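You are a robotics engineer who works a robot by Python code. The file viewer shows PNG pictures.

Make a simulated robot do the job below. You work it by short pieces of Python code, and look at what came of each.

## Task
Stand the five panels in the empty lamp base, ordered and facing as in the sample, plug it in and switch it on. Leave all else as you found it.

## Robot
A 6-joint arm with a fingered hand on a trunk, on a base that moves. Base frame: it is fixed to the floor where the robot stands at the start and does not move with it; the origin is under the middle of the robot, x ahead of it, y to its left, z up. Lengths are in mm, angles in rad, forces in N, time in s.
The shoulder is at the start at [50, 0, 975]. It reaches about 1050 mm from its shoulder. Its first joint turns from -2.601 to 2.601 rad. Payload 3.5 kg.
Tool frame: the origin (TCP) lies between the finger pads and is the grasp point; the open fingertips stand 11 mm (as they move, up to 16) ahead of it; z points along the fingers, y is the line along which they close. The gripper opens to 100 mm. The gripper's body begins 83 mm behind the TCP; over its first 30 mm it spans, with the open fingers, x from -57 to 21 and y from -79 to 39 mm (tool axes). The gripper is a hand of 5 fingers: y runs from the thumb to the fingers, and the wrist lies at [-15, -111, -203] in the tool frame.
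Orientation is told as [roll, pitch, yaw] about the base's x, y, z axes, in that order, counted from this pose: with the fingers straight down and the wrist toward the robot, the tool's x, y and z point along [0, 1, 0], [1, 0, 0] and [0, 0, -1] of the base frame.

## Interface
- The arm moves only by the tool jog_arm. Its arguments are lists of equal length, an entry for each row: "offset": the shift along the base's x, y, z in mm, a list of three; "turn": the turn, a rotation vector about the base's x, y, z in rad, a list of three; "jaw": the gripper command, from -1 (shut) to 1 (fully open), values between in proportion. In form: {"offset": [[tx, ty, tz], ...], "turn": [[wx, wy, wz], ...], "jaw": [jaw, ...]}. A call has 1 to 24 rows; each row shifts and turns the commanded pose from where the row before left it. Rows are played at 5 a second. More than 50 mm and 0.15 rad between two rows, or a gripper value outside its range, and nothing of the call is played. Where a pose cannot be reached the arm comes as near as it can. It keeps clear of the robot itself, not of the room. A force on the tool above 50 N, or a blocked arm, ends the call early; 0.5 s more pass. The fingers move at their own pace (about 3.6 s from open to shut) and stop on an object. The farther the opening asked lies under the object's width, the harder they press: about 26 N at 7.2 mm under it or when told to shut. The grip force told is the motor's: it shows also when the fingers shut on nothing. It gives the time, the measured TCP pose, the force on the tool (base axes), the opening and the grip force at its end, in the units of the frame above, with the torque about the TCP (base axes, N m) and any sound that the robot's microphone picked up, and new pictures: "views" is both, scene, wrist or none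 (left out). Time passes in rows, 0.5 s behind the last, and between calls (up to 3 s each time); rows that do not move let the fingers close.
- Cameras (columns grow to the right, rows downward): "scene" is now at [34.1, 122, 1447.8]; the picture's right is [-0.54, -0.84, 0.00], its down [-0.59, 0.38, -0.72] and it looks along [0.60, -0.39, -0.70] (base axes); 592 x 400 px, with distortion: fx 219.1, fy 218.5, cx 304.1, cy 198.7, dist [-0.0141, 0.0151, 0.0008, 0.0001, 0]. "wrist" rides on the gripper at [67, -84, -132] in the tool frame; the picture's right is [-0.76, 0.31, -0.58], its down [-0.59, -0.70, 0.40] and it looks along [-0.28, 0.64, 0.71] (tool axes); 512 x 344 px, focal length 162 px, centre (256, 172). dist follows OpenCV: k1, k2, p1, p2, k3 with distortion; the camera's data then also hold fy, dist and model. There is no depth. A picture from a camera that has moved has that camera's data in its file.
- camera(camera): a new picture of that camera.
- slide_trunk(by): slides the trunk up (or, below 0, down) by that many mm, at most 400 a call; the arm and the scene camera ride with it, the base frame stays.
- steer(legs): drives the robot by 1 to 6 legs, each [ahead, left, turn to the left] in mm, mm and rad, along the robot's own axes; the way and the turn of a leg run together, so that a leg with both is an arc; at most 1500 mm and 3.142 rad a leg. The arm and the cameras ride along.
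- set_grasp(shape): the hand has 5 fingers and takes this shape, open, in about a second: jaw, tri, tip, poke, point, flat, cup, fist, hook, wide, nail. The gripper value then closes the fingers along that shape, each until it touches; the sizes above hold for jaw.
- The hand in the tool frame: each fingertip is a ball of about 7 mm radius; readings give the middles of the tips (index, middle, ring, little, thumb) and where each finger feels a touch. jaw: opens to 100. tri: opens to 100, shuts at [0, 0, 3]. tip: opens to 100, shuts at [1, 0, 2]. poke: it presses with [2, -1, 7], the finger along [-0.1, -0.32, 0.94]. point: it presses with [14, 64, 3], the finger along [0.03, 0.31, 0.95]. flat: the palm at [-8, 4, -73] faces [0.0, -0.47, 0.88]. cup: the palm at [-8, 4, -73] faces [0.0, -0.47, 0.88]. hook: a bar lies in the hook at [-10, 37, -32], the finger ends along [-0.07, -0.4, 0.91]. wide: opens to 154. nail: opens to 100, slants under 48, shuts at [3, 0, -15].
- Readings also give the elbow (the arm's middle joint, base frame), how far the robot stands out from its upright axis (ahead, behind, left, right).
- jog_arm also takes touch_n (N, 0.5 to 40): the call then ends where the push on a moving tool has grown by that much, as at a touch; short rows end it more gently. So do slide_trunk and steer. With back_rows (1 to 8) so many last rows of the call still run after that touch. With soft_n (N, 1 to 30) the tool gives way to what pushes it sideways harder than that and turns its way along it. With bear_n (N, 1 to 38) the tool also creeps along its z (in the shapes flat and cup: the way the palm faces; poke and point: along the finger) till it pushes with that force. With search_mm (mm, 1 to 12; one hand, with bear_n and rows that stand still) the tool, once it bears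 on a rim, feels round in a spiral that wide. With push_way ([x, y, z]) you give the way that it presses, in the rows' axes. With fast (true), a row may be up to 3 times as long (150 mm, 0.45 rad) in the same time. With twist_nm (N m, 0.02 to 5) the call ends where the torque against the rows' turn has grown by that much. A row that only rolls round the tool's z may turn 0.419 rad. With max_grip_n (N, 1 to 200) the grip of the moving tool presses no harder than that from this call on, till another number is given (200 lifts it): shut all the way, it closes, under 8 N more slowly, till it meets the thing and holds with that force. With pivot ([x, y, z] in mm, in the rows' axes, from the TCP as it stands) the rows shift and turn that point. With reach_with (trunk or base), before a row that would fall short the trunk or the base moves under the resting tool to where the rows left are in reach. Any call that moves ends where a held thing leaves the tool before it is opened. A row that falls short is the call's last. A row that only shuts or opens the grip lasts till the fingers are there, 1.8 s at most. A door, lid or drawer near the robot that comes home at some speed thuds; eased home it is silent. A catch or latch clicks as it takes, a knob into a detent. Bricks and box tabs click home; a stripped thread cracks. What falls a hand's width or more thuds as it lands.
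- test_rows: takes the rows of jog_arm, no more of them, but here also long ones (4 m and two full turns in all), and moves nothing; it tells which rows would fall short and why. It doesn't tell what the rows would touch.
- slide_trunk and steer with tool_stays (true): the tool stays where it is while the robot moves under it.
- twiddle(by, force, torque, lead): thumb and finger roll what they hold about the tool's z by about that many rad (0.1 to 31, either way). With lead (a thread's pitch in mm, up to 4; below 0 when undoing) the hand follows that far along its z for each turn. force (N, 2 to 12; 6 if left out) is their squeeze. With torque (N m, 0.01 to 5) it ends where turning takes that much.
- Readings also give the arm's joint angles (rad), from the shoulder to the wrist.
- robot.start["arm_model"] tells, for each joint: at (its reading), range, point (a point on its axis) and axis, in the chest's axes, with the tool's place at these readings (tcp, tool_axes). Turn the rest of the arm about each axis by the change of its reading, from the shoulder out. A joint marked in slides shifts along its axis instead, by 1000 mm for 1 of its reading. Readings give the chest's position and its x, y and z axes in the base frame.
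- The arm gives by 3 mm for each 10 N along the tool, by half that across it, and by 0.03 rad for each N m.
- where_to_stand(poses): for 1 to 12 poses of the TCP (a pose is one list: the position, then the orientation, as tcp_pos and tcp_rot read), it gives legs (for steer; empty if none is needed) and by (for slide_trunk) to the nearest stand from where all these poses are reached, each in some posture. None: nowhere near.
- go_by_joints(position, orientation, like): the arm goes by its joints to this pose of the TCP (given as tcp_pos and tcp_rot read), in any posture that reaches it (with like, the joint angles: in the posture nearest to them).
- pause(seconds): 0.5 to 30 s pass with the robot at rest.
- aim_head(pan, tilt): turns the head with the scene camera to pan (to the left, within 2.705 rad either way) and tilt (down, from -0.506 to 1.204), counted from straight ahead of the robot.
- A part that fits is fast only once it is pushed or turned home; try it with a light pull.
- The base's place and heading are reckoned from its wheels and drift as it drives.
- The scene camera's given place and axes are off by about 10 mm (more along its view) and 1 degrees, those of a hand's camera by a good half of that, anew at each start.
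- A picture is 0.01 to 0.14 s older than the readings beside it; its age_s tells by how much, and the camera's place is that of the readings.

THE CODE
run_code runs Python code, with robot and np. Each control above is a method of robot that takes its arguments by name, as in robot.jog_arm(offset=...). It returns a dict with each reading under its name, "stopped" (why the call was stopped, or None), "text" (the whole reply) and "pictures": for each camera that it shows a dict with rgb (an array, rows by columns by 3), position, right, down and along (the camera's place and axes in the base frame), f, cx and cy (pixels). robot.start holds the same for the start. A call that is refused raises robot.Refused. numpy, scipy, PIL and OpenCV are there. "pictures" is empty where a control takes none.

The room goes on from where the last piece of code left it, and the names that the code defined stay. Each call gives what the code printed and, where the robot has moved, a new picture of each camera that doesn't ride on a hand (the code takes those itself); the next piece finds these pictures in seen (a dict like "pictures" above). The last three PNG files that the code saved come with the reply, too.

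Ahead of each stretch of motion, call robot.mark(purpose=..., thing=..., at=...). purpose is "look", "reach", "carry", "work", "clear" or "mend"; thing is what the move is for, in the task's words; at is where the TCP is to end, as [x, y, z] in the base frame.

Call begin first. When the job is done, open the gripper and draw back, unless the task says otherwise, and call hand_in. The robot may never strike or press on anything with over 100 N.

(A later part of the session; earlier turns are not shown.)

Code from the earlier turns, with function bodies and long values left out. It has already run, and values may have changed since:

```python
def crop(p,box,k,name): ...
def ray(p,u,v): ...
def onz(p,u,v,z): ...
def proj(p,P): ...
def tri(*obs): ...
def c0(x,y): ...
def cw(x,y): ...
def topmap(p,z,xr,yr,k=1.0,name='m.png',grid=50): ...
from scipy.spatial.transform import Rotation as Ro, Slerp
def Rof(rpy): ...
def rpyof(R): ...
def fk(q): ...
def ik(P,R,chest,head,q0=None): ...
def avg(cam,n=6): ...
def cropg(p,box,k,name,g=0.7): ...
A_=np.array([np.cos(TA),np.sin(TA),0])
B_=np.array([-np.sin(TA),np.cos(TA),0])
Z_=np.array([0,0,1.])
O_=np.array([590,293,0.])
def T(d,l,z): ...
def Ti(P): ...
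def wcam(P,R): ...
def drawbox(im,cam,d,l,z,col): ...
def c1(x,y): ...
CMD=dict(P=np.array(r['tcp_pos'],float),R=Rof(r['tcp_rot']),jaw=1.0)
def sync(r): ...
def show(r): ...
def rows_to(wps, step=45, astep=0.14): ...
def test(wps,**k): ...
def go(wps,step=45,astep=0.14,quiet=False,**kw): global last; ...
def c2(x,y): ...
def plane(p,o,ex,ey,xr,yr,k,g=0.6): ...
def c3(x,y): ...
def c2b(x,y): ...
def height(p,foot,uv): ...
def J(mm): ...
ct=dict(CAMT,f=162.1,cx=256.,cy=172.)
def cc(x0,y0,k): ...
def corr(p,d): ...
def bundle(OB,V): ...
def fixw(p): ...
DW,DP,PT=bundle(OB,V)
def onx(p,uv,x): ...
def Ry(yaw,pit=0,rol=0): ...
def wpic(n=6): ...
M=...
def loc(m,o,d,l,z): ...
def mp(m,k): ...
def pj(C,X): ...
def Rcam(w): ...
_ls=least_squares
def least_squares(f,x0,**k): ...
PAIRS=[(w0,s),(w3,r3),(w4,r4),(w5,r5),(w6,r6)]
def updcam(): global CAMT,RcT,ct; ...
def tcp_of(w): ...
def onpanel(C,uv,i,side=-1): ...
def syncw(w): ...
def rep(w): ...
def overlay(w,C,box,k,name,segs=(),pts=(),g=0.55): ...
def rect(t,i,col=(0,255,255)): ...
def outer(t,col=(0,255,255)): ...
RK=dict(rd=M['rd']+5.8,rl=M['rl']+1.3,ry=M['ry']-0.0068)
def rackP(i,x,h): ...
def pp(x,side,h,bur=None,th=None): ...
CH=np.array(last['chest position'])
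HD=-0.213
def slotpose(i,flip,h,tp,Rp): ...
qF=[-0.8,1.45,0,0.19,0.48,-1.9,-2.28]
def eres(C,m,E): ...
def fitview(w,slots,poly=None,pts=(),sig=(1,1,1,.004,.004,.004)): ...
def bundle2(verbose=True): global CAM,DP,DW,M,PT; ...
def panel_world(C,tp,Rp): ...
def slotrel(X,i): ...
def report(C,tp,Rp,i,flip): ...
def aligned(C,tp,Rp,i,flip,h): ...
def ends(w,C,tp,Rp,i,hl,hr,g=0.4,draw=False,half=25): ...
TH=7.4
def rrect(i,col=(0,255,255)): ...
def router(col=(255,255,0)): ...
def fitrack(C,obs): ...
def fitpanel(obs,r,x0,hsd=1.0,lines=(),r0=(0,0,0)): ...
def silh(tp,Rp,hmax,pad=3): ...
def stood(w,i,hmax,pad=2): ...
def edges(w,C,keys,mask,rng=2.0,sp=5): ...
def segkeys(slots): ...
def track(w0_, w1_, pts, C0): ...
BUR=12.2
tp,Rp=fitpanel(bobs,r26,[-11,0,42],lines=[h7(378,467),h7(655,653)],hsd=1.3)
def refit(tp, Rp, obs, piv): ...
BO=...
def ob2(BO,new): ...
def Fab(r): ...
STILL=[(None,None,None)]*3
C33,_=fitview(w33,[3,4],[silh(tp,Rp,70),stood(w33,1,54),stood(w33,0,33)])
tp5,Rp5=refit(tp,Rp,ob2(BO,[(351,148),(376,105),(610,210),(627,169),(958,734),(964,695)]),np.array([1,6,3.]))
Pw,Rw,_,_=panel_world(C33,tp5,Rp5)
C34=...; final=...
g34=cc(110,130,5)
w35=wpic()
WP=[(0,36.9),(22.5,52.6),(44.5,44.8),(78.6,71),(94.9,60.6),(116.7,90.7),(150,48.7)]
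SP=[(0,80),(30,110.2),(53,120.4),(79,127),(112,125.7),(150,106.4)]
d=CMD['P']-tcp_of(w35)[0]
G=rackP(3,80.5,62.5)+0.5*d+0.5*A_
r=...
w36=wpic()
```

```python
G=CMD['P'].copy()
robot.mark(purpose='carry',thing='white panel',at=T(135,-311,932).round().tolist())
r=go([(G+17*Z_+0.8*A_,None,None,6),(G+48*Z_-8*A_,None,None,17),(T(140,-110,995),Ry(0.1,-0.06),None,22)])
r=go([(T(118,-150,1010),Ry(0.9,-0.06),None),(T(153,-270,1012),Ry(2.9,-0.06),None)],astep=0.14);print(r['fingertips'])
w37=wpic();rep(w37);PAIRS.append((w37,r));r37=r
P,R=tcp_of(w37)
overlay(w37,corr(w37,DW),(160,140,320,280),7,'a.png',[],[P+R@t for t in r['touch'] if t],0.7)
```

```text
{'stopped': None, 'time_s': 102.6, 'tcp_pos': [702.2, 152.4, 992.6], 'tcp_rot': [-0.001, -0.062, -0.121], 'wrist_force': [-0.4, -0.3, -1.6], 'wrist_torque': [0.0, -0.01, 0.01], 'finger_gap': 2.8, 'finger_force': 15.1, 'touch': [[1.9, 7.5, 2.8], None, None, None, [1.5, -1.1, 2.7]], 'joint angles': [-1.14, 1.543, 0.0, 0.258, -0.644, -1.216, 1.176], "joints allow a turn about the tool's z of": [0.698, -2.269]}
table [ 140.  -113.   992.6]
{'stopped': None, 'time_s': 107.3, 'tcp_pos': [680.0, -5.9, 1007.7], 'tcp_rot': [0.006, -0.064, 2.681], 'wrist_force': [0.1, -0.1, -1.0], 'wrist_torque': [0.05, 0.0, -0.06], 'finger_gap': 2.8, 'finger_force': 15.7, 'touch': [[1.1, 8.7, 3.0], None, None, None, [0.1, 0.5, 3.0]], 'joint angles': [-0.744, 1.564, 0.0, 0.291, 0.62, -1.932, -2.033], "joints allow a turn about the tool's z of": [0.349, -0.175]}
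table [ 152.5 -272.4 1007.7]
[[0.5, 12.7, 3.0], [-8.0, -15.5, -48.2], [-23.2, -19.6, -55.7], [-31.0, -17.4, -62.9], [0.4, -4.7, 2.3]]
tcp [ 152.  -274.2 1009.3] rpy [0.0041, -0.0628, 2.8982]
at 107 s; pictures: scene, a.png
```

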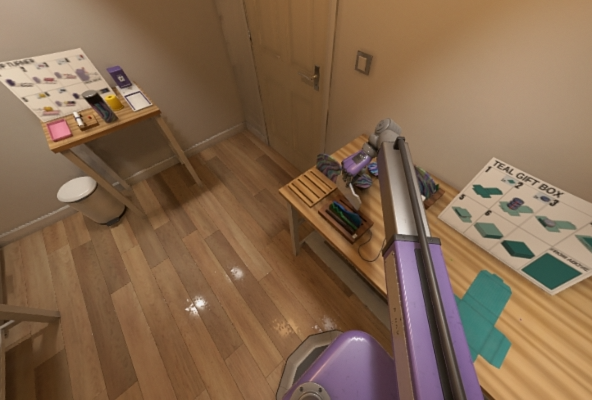

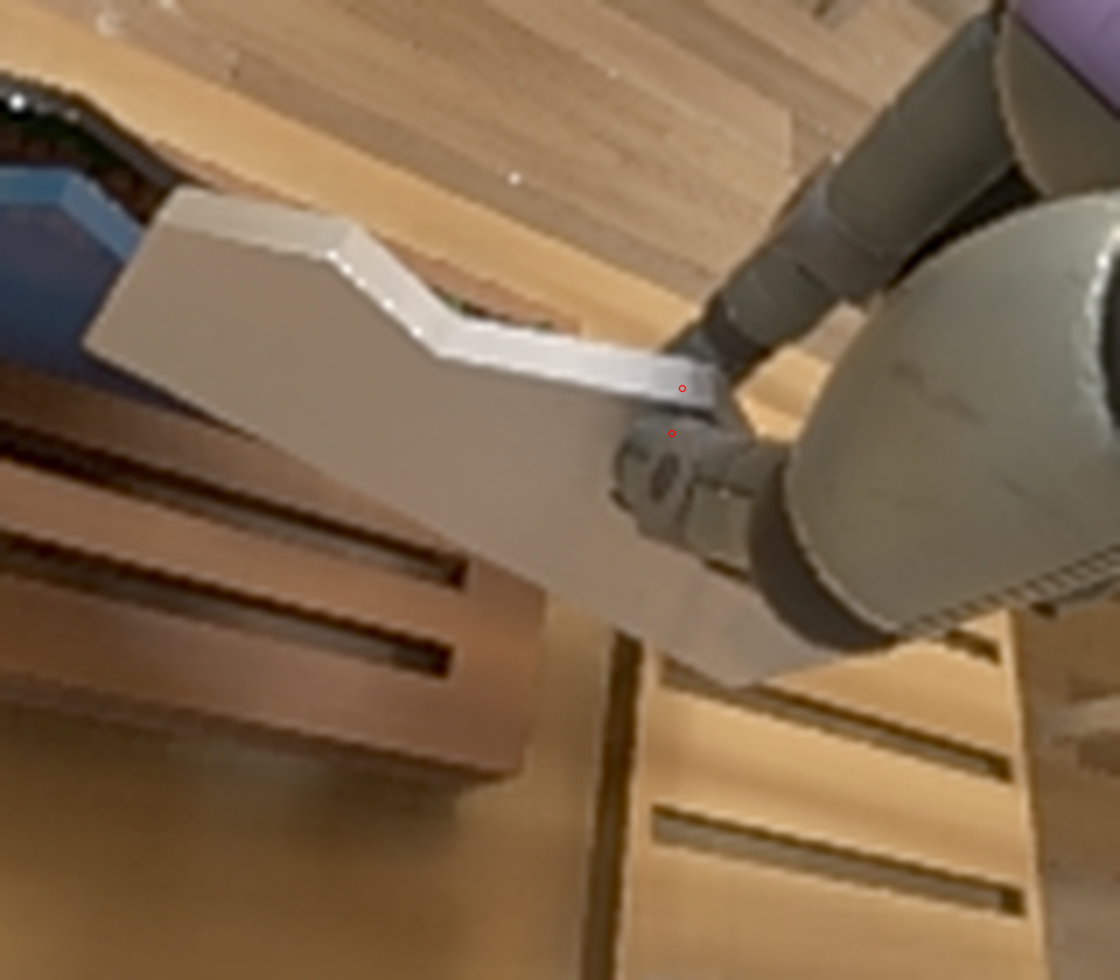

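```python
def fitpanel(obs,r,x0,hsd=1.0,lines=(),r0=(0,0,0),drop=None):
    cT=corr(ct,DW);tch=r['touch'];hs=sorted({(x,h) for x,s_,h,uv in obs if h is not None});n=len(hs)
    xs=np.array([0.01 if x in(0,150) else hsd for x,h in hs])
    def f(v):
        Rp=Ro.from_rotvec(v[3:6]).as_matrix();e=[]
        for x,s_,h,uv in obs:
            if h is not None: j=hs.index((x,h));x,h=x+v[8+n+j],h+v[8+j]
            e+=list((pj(cT,v[:3]+Rp@pp(x,s_,h,v[6],v[7]))-uv)/(0.3 if h is not None else 0.2))
        for uv in lines:
            a=pj(cT,v[:3]+Rp@pp(0,-1,None,v[6],v[7]));b=pj(cT,v[:3]+Rp@pp(150,-1,None,v[6],v[7]));d=(b-a)/np.linalg.norm(b-a)
            e.append((d[0]*(uv[1]-a[1])-d[1]*(uv[0]-a[0]))/0.3)
        for i,sg in((0,1),(1,1),(4,-1)):
            if tch[i] and abs(tch[i][1])<14 and tch[i][2]>-8: e.append(((Rp.T@(np.array(tch[i])-v[:3]))[1]-sg*v[7]/2)/0.6)
        if drop: e.append((v[:3]@Rp[:,2]-drop)/0.5)
        return np.r_[e,(v[6]-BUR)/0.7,(v[7]-TH)/0.3,v[8:8+n]/hsd,v[8+n:]/xs]
    o=_ls(f,np.r_[x0,r0,BUR,TH,np.zeros(2*n)]);sd=np.sqrt(np.diag(np.linalg.inv(o.jac.T@o.jac)))
    print('panel',o.x,'\nsd',sd[:8],'\nres',o.fun.round(1));return o.x[:3],Ro.from_rotvec(o.x[3:6]).as_matrix()
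BUR=12.0;j7=cc(160,140,7)
wobs=[(0,-1,None,j7(80,346)),(0,-1,36.9,j7(153,220)),(0,1,36.9,j7(178,184)),(22.5,-1,52.6,j7(330,257)),(22.5,1,52.6,j7(352,221)),(44.5,-1,44.8,j7(440,356)),(44.5,1,44.8,j7(460,321)),(78.6,-1,71,j7(712,411)),(78.6,1,71,j7(722,370)),(150,-1,None,j7(731,691))]
tp,Rp=fitpanel(wobs,r37,[6,0,73],lines=[j7(220,419),j7(465,552),j7(630,635)],drop=73.8)
C37,E37=fitview(w37,[3,4],[silh(tp,Rp,50),stood(w37,2,70),stood(w37,0,33)]);report(C37,tp,Rp,3,True)
P,R=aligned(C37,tp,Rp,3,True,3.5);print(Ti(P),rpyof(R),ik(P,R,CH,HD,qF),ik(P+25*Z_,R,CH,HD,qF))
```

```text
panel [ 5.163  0.211 74.13   0.049 -0.014 -0.065 11.796  7.498  0.228  0.052
  0.06  -0.756 -0.001  0.442  1.403  1.934] 
sd [0.164 0.239 0.403 0.006 0.004 0.003 0.54  0.191] 
res [-0.3 -0.3  0.5  0.3  0.9  0.7  0.1  0.2 -0.2 -0.3  0.6  0.3 -0.9 -0.7
 -0.  -0.7 -0.1 -0.3  0.1 -0.2 -0.4  1.  -0.9  1.6  0.4  0.3 -0.3  0.3
  0.2  0.1  0.1 -0.8 -0.1  0.4  1.4  1.9]
view [0.06 0.5  1.36] [ 0.2  2.  -2.1] 116 edge pts, rms px 0.13
mid [14.03 39.3  64.56] near end [ -0.38 -34.29  63.39] far end [ 28.44 112.89  65.72] lean 0.011
[ 137.6 -307.3  950.9] [ 0.015 -0.045  2.875] [-0.751  1.485  0.     0.276  0.51  -1.964 -2.249] [-0.752  1.518 -0.     0.274  0.517 -1.993 -2.231]
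at 107 s; pictures: none, as the robot has not moved
```

```python
r=go([(P+26*Z_+4*A_+4*B_,Ro.from_euler('z',-0.04).as_matrix()@R,None,18),(P+8*Z_,R,None,18),(P,None,None,8)]);print(r['fingertips'])
w38=wpic();rep(w38);PAIRS.append((w38,r));r38=r
def wmask(w): return [silh(tp,Rp,70),stood(w,2,70),stood(w,0,33)]
C38,E38=fitview(w38,[4],wmask(w38));report(C38,tp,Rp,3,True)
Lc,Rc=ends(w38,C38,tp,Rp,3,36.9,30,g=0.55,draw=False)
overlay(w38,C38,(120,130,330,310),5,'c.png',rect('S',4)+outer('B'),[],0.6)
```

```text
{'stopped': None, 'time_s': 109.0, 'tcp_pos': [656.8, -38.5, 947.4], 'tcp_rot': [0.017, -0.05, 2.875], 'wrist_force': [0.1, 0.8, -0.4], 'wrist_torque': [-0.01, 0.0, -0.01], 'finger_gap': 2.8, 'finger_force': 14.9, 'touch': [[1.5, 8.0, 2.8], None, None, None, [0.7, 0.6, 3.3]], 'joint angles': [-0.75, 1.484, 0.0, 0.274, 0.513, -1.963, -2.25], "joints allow a turn about the tool's z of": [4.538, 0.0]}
table [ 136.9 -309.2  947.4]
[[0.5, 12.7, 3.0], [-8.0, -15.5, -48.2], [-23.2, -19.6, -55.7], [-31.0, -17.4, -62.9], [0.4, -4.7, 2.3]]
tcp [ 134.8 -310.7  948.2] rpy [0.0153, -0.0485, 3.0929]
view [-0.3   1.58  0.98] [-2.1 -0.7  0.6] 80 edge pts, rms px 0.15
mid [-0.35  0.6   2.6 ] near end [ -0.35 -74.4    2.59] far end [-0.35 75.6   2.62] lean -0.002
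at 109 s; pictures: scene, a.png, b.png, c.png
```

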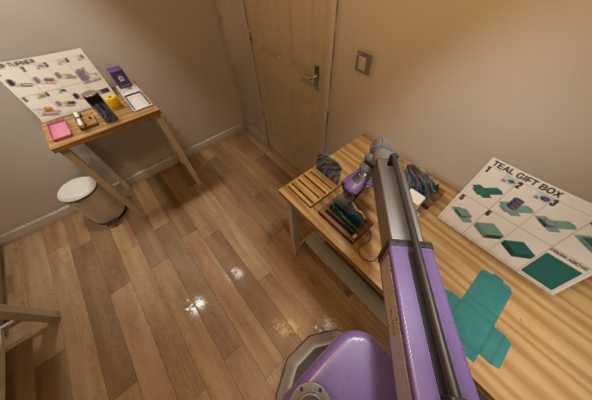

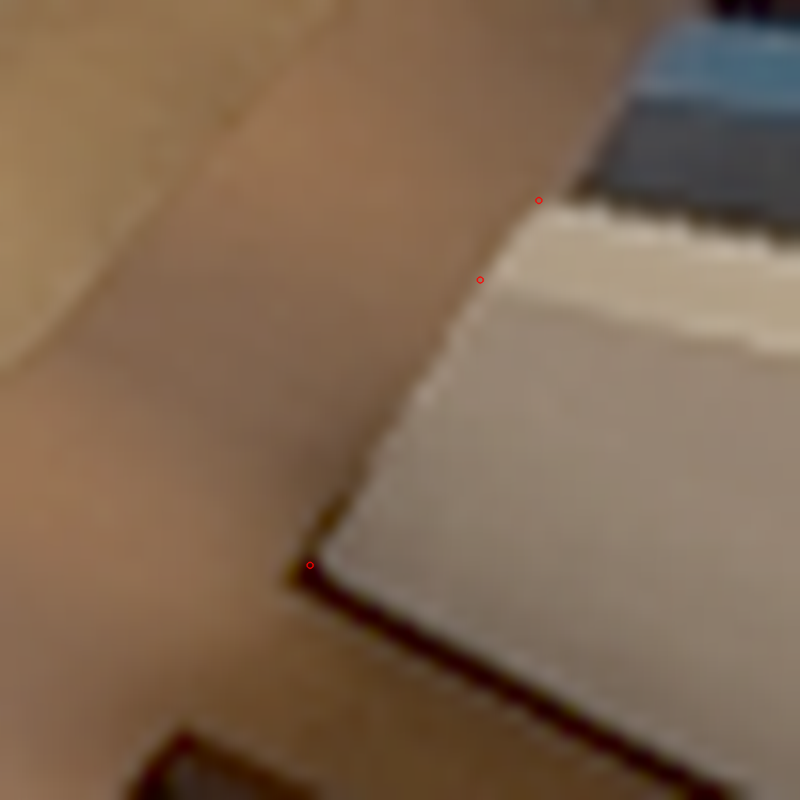

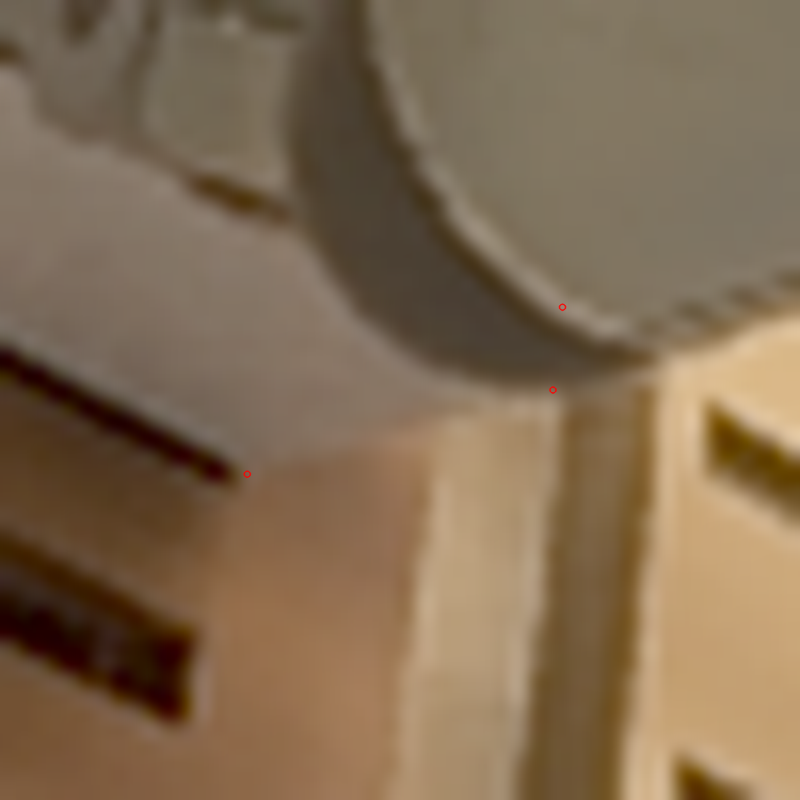

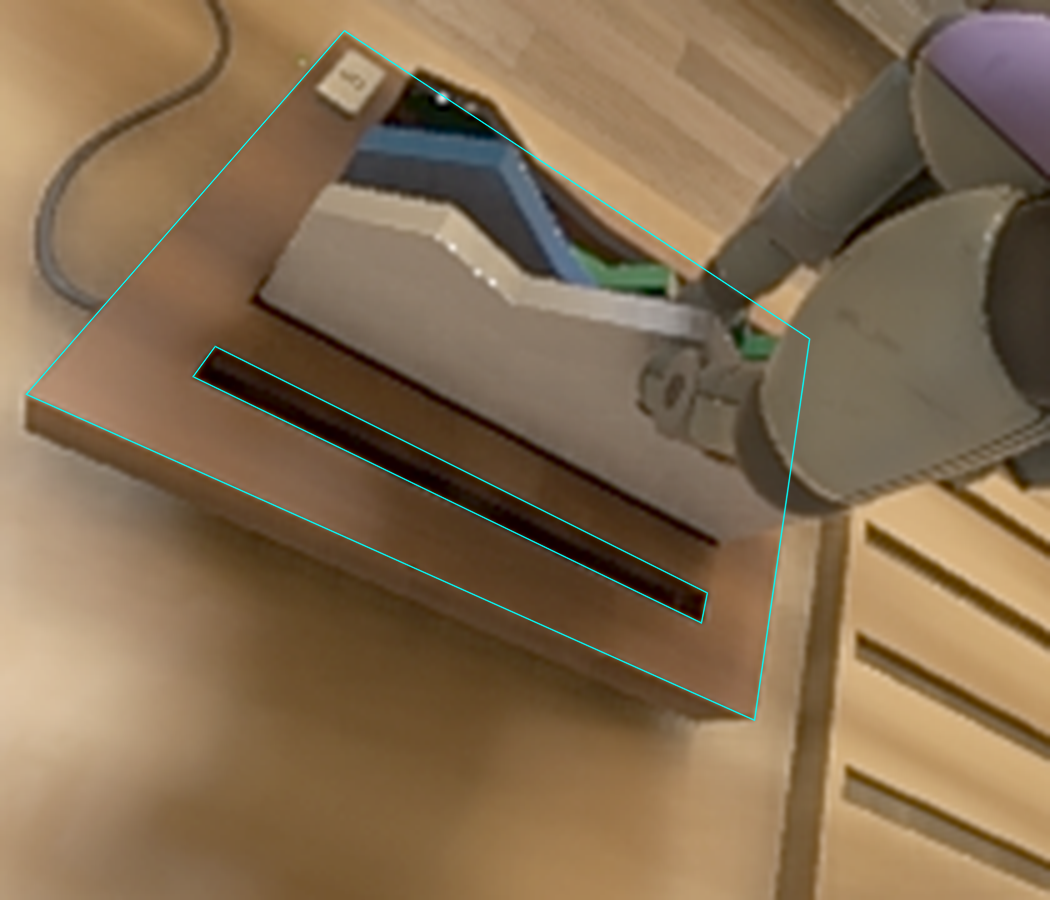

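```python
P=CMD['P']+0.35*A_
r=go([(P-1.2*Z_,None,None,3),(P-6.5*Z_,None,None,2)]+STILL);Fab(r)
w39=wpic();rep(w39);r39=r
C39,_=fitview(w39,[4],wmask(w39));report(C39,tp,Rp,3,True)
Lc,Rc=ends(w39,C39,tp,Rp,3,36.9,30,g=0.55)
overlay(w39,C39,(160,140,320,280),7,'c.png',[],[],0.7)
```

```text
{'stopped': None, 'time_s': 110.5, 'tcp_pos': [658.9, -38.4, 942.0], 'tcp_rot': [0.017, -0.048, 2.876], 'wrist_force': [0.8, -0.4, -0.6], 'mean force': [0.43, 0.15, -1.12], 'wrist_torque': [0.01, -0.02, 0.01], 'finger_gap': 2.8, 'finger_force': 15.4, 'touch': [[0.4, 8.1, 2.9], None, None, None, [0.6, -0.2, 2.9]], 'joint angles': [-0.75, 1.477, 0.0, 0.274, 0.511, -1.957, -2.253], "joints allow a turn about the tool's z of": [4.538, 0.0]}
table [ 138.9 -308.7  942. ]
F a,b,z [ 0.39  0.24 -1.12]
tcp [ 135.3 -310.2  941.3] rpy [0.0148, -0.0483, 3.0937]
view [0.05 0.67 0.29] [-2.   1.   0.5] 80 edge pts, rms px 0.14
mid [-0.28  1.03 -3.03] near end [ -0.26 -73.97  -3.17] far end [-0.3  76.03 -2.88] lean -0.001
at 111 s; pictures: scene, a.png, b.png, c.png
```

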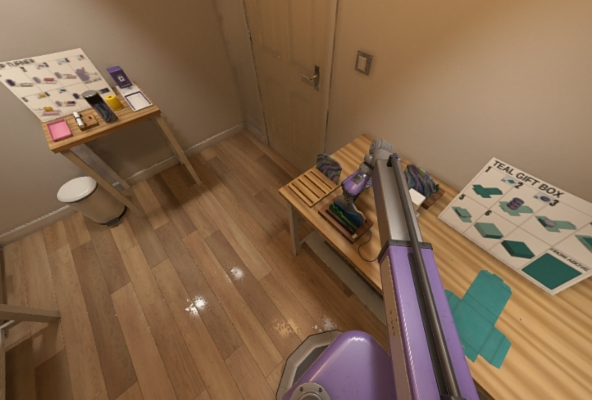

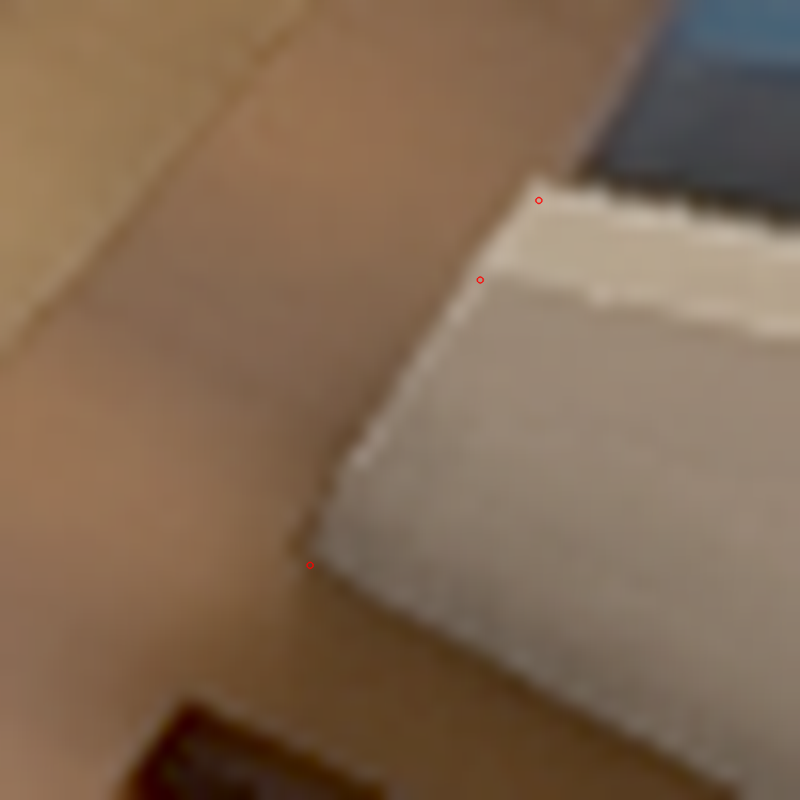

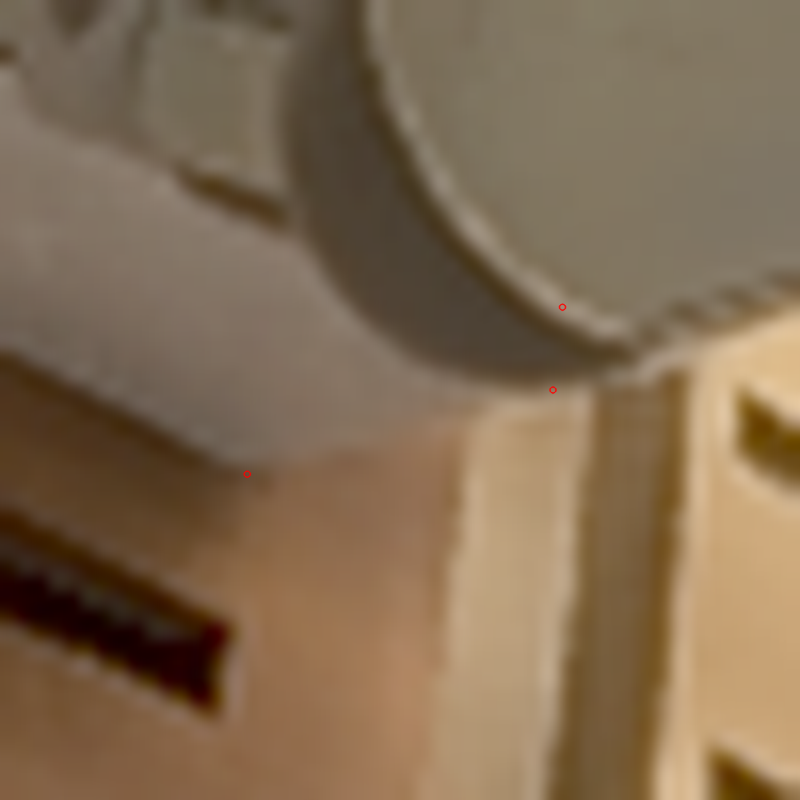

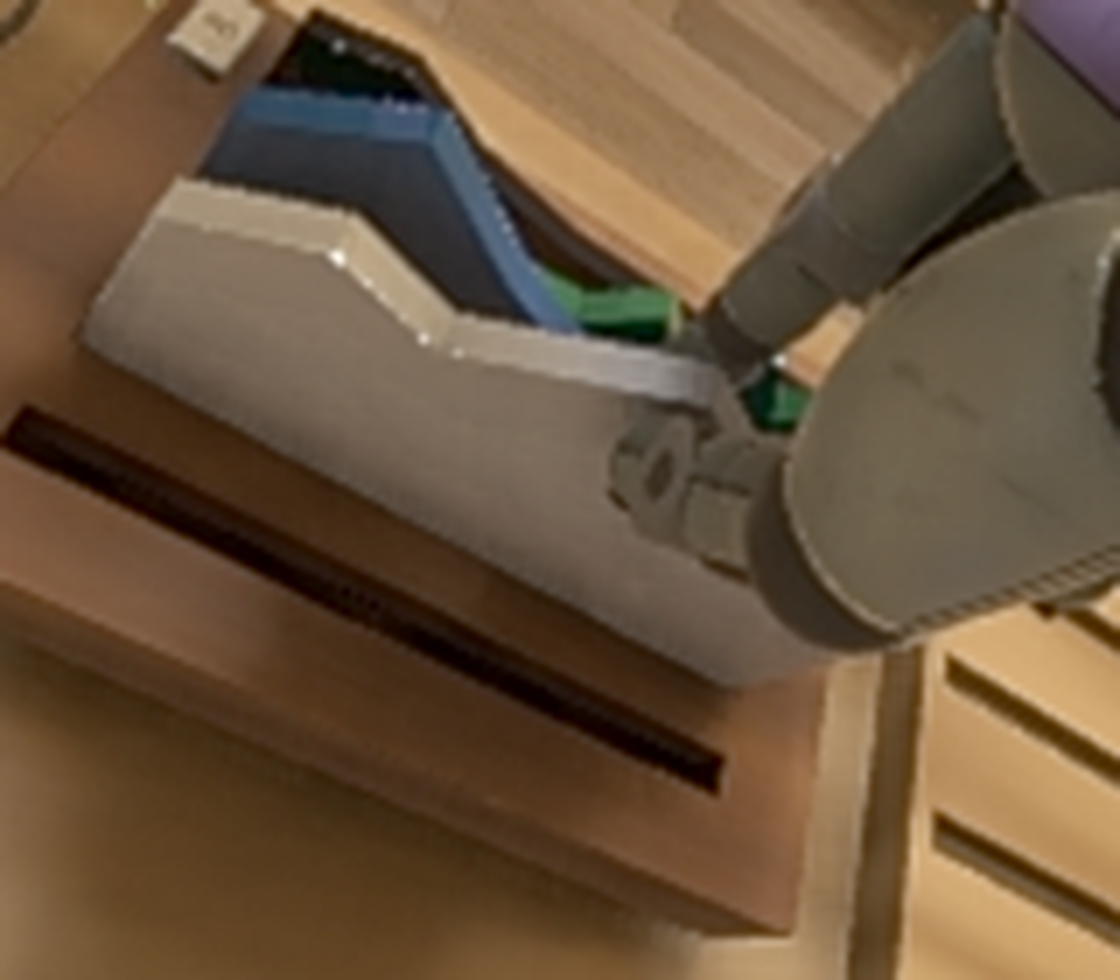

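```python
r=go([(CMD['P']-4*Z_+0.5*B_,None,None,2)]+STILL);Fab(r)
if np.linalg.norm(np.array(r['mean force'])-[0,0,-1])<2.0:
    r=go([(CMD['P']-5.6*Z_,None,None,2)]+STILL);Fab(r)
w40=wpic();rep(w40);r40=r
C40,_=fitview(w40,[4],wmask(w40));report(C40,tp,Rp,3,True)
Pw,Rw,_,_=panel_world(C40,tp,Rp)
overlay(w40,C40,(160,140,320,280),7,'c.png',[],[final(3,True,*b[:3]) for b in wobs],0.7)
```

```text
{'stopped': None, 'time_s': 111.8, 'tcp_pos': [657.8, -36.7, 937.0], 'tcp_rot': [0.017, -0.048, 2.876], 'wrist_force': [-0.2, -0.4, -1.6], 'mean force': [-0.46, -0.3, -0.75], 'wrist_torque': [0.03, -0.01, 0.07], 'finger_gap': 2.8, 'finger_force': 14.6, 'touch': [[0.5, 8.5, 2.6], None, None, None, [1.4, -0.2, 2.9]], 'joint angles': [-0.752, 1.471, 0.0, 0.276, 0.51, -1.951, -2.255], "joints allow a turn about the tool's z of": [4.538, -0.175]}
table [ 137.5 -307.2  937. ]
F a,b,z [-0.38 -0.39 -0.75]
{'stopped': None, 'time_s': 113.1, 'tcp_pos': [657.9, -38.0, 931.9], 'tcp_rot': [0.017, -0.048, 2.876], 'wrist_force': [0.1, -2.3, 2.3], 'mean force': [-0.28, -2.04, 0.84], 'wrist_torque': [0.0, 0.03, 0.07], 'finger_gap': 2.8, 'finger_force': 14.7, 'touch': [[0.7, 8.6, 3.2], None, None, None, [1.1, -0.4, 2.5]], 'joint angles': [-0.752, 1.464, 0.0, 0.276, 0.51, -1.946, -2.258], "joints allow a turn about the tool's z of": [4.538, -0.175]}
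table [ 137.9 -308.5  931.9]
F a,b,z [ 0.17 -2.05  0.84]
tcp [ 136.5 -309.2  933.1] rpy [0.0143, -0.0466, 3.0914]
view [-0.1   0.29  1.21] [0.6 0.1 0.5] 81 edge pts, rms px 0.14
mid [ -0.18   1.54 -11.75] near end [ -0.2  -73.46 -11.83] far end [ -0.17  76.54 -11.67] lean -0.001
at 113 s; pictures: scene, c.png
```

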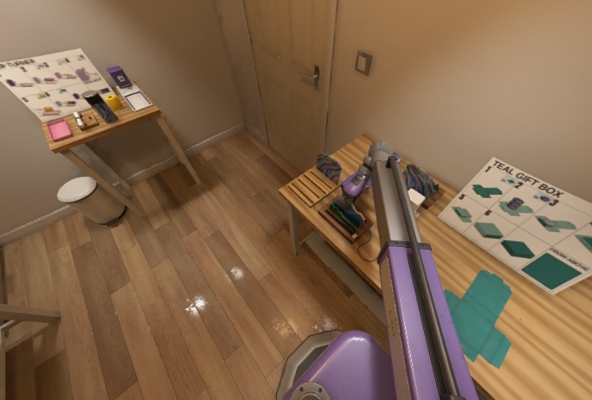

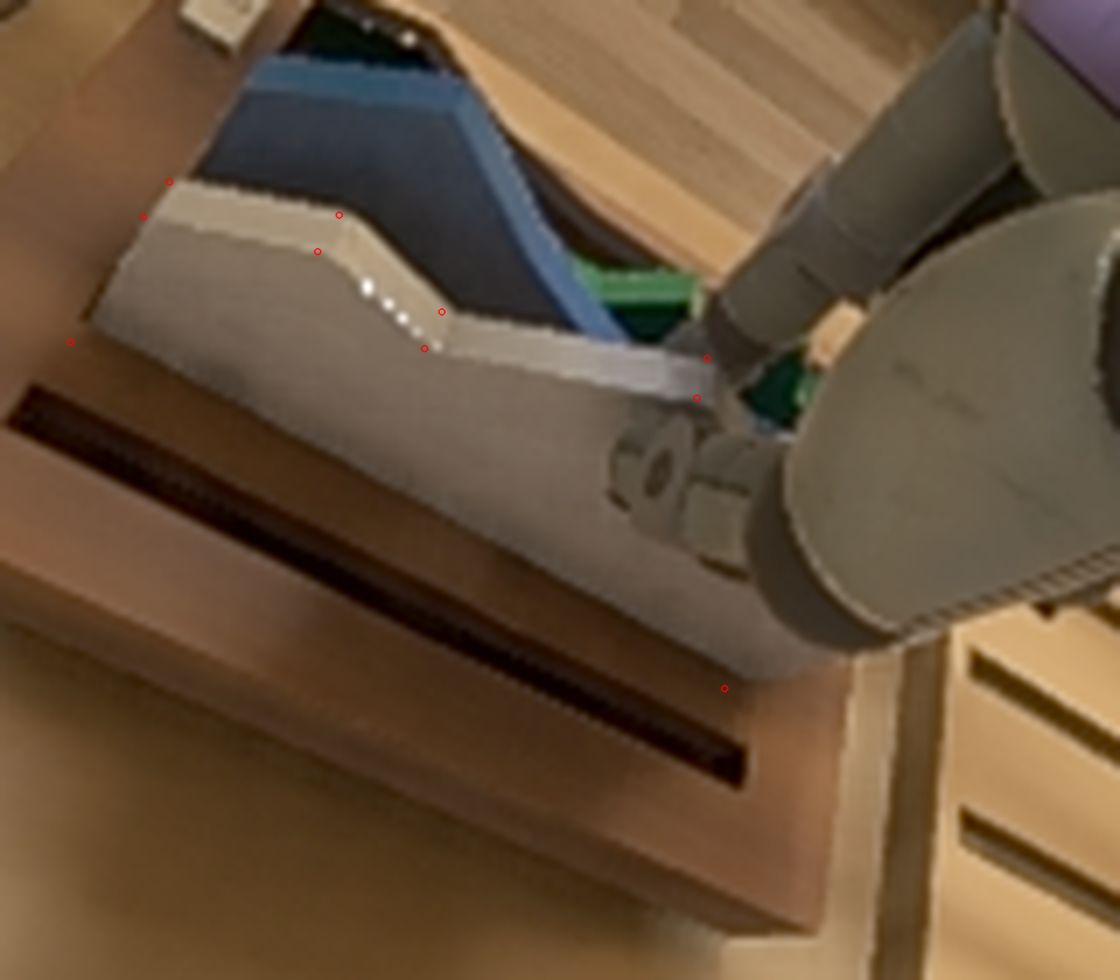

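```python
robot.mark(purpose='clear',thing='white panel',at=(CMD['P']+65*Z_).round().tolist())
P0=CMD['P']-1*B_
r=go([(P0,None,None),(None,None,J(25)),(P0+24*Z_,None,None,12),(P0+66*Z_+5*B_,Ry(2.85,-0.04),None,22)])
w41=wpic();PAIRS.append((w41,r))
C41,E41=fitview(w41,[4],[stood(w41,3,70),stood(w41,2,70),stood(w41,0,33)])
WP2=[(0,37),(23,52.6),(46,44.8),(80.5,70.3)]
overlay(w41,C41,(110,130,330,344),4,'b.png',rect('S',4),[final(3,True,x,s_,h) for x,h in WP2 for s_ in(-1,1)],0.6)
G=rackP(4,77,117)
robot.mark(purpose='reach',thing='sky panel',at=G.round().tolist())
r=go([(G+62*Z_-6*A_-15*B_,Ry(0.1,-0.03),J(22)),(G+34*Z_,Ry(RK['ry'],-0.03),None,20)],astep=0.147)
w42=wpic();rep(w42);PAIRS.append((w42,r));print(Ti(G),r['fingertips']);r42=r
overlay(w42,corr(w42,DW),(100,110,370,344),4,'a.png',sum([rrect(i) for i in range(1,5)],[])+router(),[rackP(4,x,h)+s_*3.7*A_ for x,h in SP for s_ in(-1,1)],0.55)
```

```text
{'stopped': None, 'time_s': 115.7, 'tcp_pos': [658.0, -33.9, 997.4], 'tcp_rot': [0.002, -0.045, 2.63], 'wrist_force': [-0.1, 0.3, -0.6], 'wrist_torque': [-0.02, -0.01, 0.0], 'finger_gap': 22.7, 'finger_force': 0.1, 'joint angles': [-0.728, 1.552, 0.0, 0.251, 0.611, -1.89, -2.021], "joints allow a turn about the tool's z of": [4.189, -0.175]}
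table [ 137.1 -304.5  997.4]
view [0.34 0.24 0.52] [ 0.2  2.2 -0.1] 78 edge pts, rms px 0.17
{'stopped': None, 'time_s': 120.3, 'tcp_pos': [778.8, 153.5, 1003.7], 'tcp_rot': [0.002, -0.033, -0.217], 'wrist_force': [0.0, -1.0, -0.8], 'wrist_torque': [-0.02, 0.0, 0.0], 'finger_gap': 20.7, 'finger_force': 0.0, 'joint angles': [-1.063, 1.564, 0.0, 0.319, -0.614, -1.255, 1.173], "joints allow a turn about the tool's z of": [0.175, -1.745]}
table [ 214.5  -95.4 1003.7]
tcp [ 215.5  -95.6 1004.8] rpy [0.0023, -0.0326, 0.0006]
[215.8 -94.7 974.7] [[0.4, 18.4, 4.2], [-9.0, -11.8, -31.7], [-23.1, -16.3, -40.8], [-32.9, -15.6, -48.8], [0.9, -19.1, 3.5]]
at 120 s; pictures: scene, b.png, a.png
```

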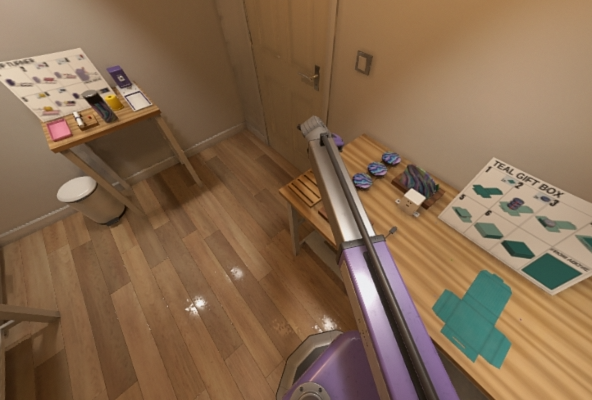

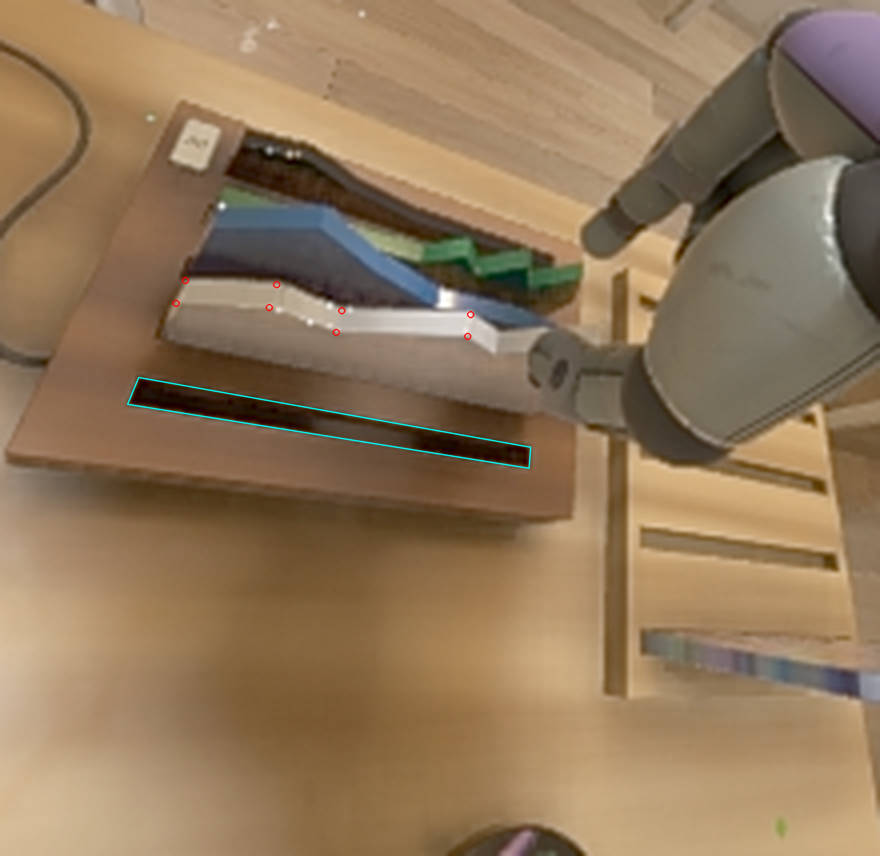

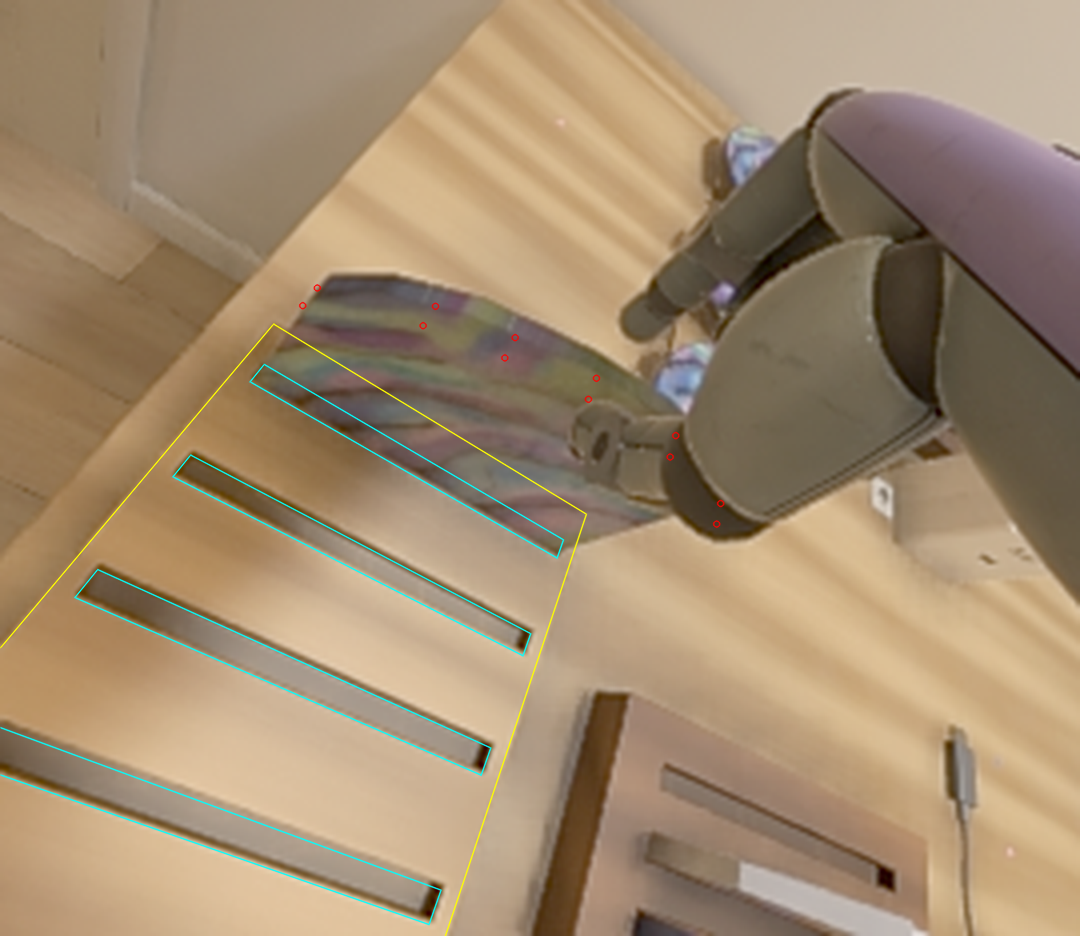

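```python
overlay(w41,C41,(255,265,395,344),8,'a.png',[],[rackP(4,x,h)+s_*3.7*A_ for x,h in SP+[(150,0)] for s_ in(-1,1)],0.6)
g41=cc(110,130,4)
def onl(C,uv,l):
    o,d=ray(C,*uv);return Ti(o+d*(l-(o-O_)@B_)/(d@B_))
print([onl(C41,g41(*u),-167.7) for u in[(641,629),(641,651),(760,653),(760,677),(868,676),(868,699)]])
```

```text
[array([ 211.8, -167.7,  857.7]), array([ 219.6, -167.7,  857.6]), array([ 216.6, -167.7,  925.5]), array([ 223.7, -167.7,  924.5]), array([ 220. , -167.7,  969.8]), array([ 225.9, -167.7,  968.4])]
at 120 s; pictures: a.png
```

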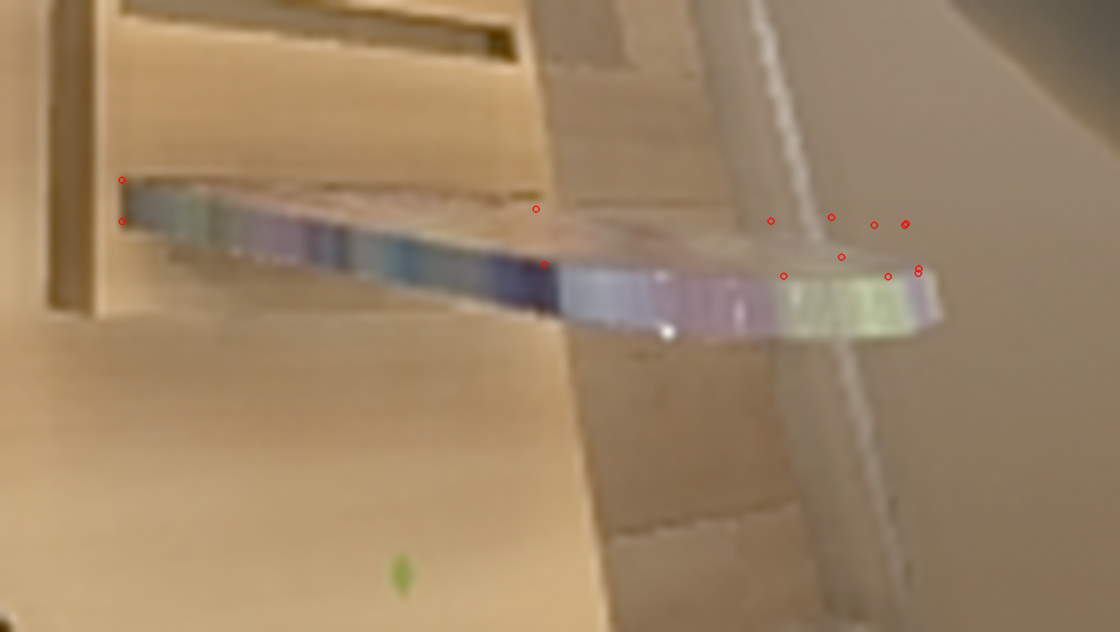

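```python
G=rackP(4,77,118)+5.5*A_
r=go([(G+20*Z_,Ry(RK['ry'],0.0),None,14),(G,None,None,10)]+STILL[:2]);Fab(r)
if not r.get('touch') and not r['stopped']:
    r=go([(None,None,-1)],max_grip_n=18);print(r['fingertips'])
w43=wpic();rep(w43);PAIRS.append((w43,r));r43=r
overlay(w43,corr(w43,DW),(130,130,330,310),5,'a.png',sum([rrect(i) for i in range(2,5)],[]),[],0.55)
```

```text
{'stopped': None, 'time_s': 121.8, 'tcp_pos': [784.0, 151.0, 972.5], 'tcp_rot': [0.004, -0.003, -0.218], 'wrist_force': [0.2, 0.5, -0.5], 'mean force': [-0.13, -0.11, -0.41], 'wrist_torque': [0.01, 0.03, 0.0], 'finger_gap': 20.7, 'finger_force': 0.1, 'joint angles': [-1.051, 1.529, 0.0, 0.325, -0.588, -1.23, 1.175], "joints allow a turn about the tool's z of": [0.0, -1.745]}
table [220.1 -96.7 972.5]
F a,b,z [-0.1  -0.14 -0.41]
{'stopped': None, 'time_s': 124.5, 'tcp_pos': [785.1, 150.5, 973.6], 'tcp_rot': [0.004, -0.001, -0.218], 'wrist_force': [0.0, 0.2, 0.1], 'mean force': [0.01, -0.28, 0.05], 'wrist_torque': [0.0, 0.05, -0.02], 'finger_gap': 14.6, 'finger_force': 17.8, 'touch': [[3.7, 8.7, 2.9], None, None, None, [2.6, 1.2, 2.6]], 'joint angles': [-1.051, 1.531, 0.0, 0.325, -0.586, -1.23, 1.173], "joints allow a turn about the tool's z of": [0.0, -1.745]}
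table [221.3 -96.9 973.6]
[[3.4, 13.4, 3.9], [-9.3, -12.5, -39.3], [-23.7, -19.0, -53.3], [-31.6, -16.8, -61.9], [2.2, -4.1, 0.3]]
tcp [220.3 -96.5 973.4] rpy [0.0038, -0.0006, -0.0015]
at 124 s; pictures: scene, a.png
```

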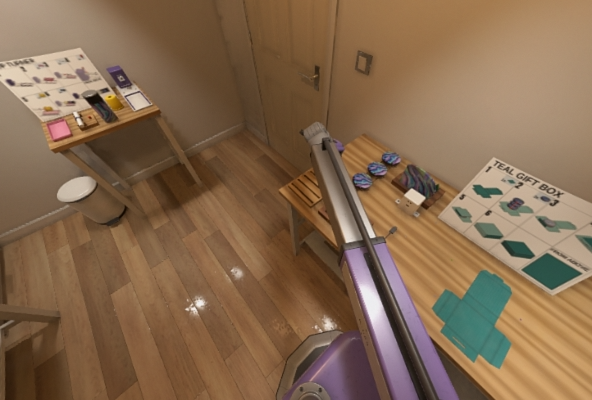

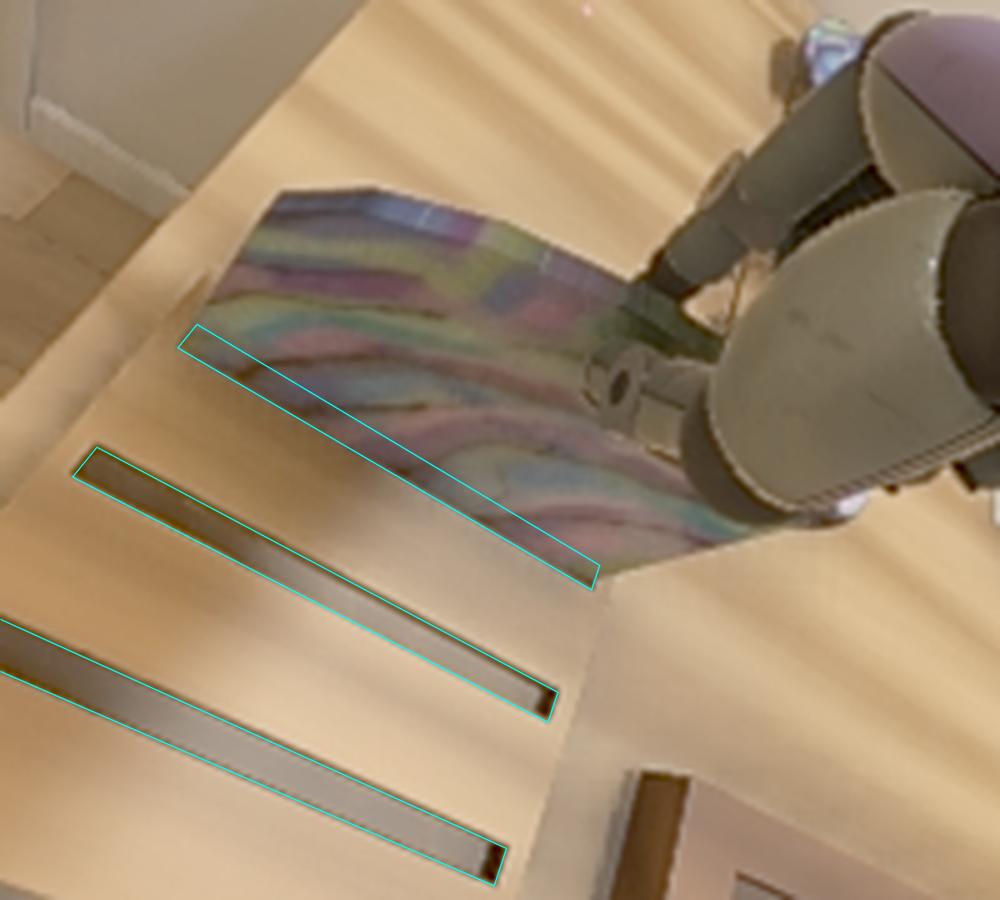

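```python
G=CMD['P'].copy()
robot.mark(purpose='carry',thing='sky panel',at=T(150,-320,986).round().tolist())
r=go([(G+18*Z_+0.5*A_,None,None,6),(G+46*Z_-4*A_-4*B_,None,None,15),(T(200,-170,1028),None,None,28),(T(182,-310,1028),None,None,36)]);print(r['fingertips'])
w44=wpic();rep(w44);PAIRS.append((w44,r));r44=r
P,R=tcp_of(w44)
overlay(w44,corr(w44,DW),(150,150,320,280),7,'a.png',[],[P+R@t for t in r['touch'] if t],0.6)
```

```text
{'stopped': None, 'time_s': 127.7, 'tcp_pos': [698.0, -50.7, 1025.3], 'tcp_rot': [0.004, -0.003, -0.218], 'wrist_force': [0.3, 0.5, -2.0], 'wrist_torque': [-0.03, -0.02, -0.02], 'finger_gap': 14.3, 'finger_force': 18.0, 'touch': [[2.6, 9.2, 3.1], None, None, None, [1.8, 0.7, 1.2]], 'joint angles': [-0.932, 1.604, 0.0, 0.122, -0.538, -1.229, 1.025], "joints allow a turn about the tool's z of": [1.222, -2.967]}
table [ 179.8 -312.2 1025.3]
[[3.4, 13.4, 3.9], [-7.5, -15.5, -49.1], [-22.3, -20.1, -54.8], [-31.6, -16.8, -61.9], [2.2, -3.6, 1.5]]
tcp [ 178.3 -310.7 1025. ] rpy [0.0021, 0.0007, -0.0016]
at 128 s; pictures: scene, a.png
```

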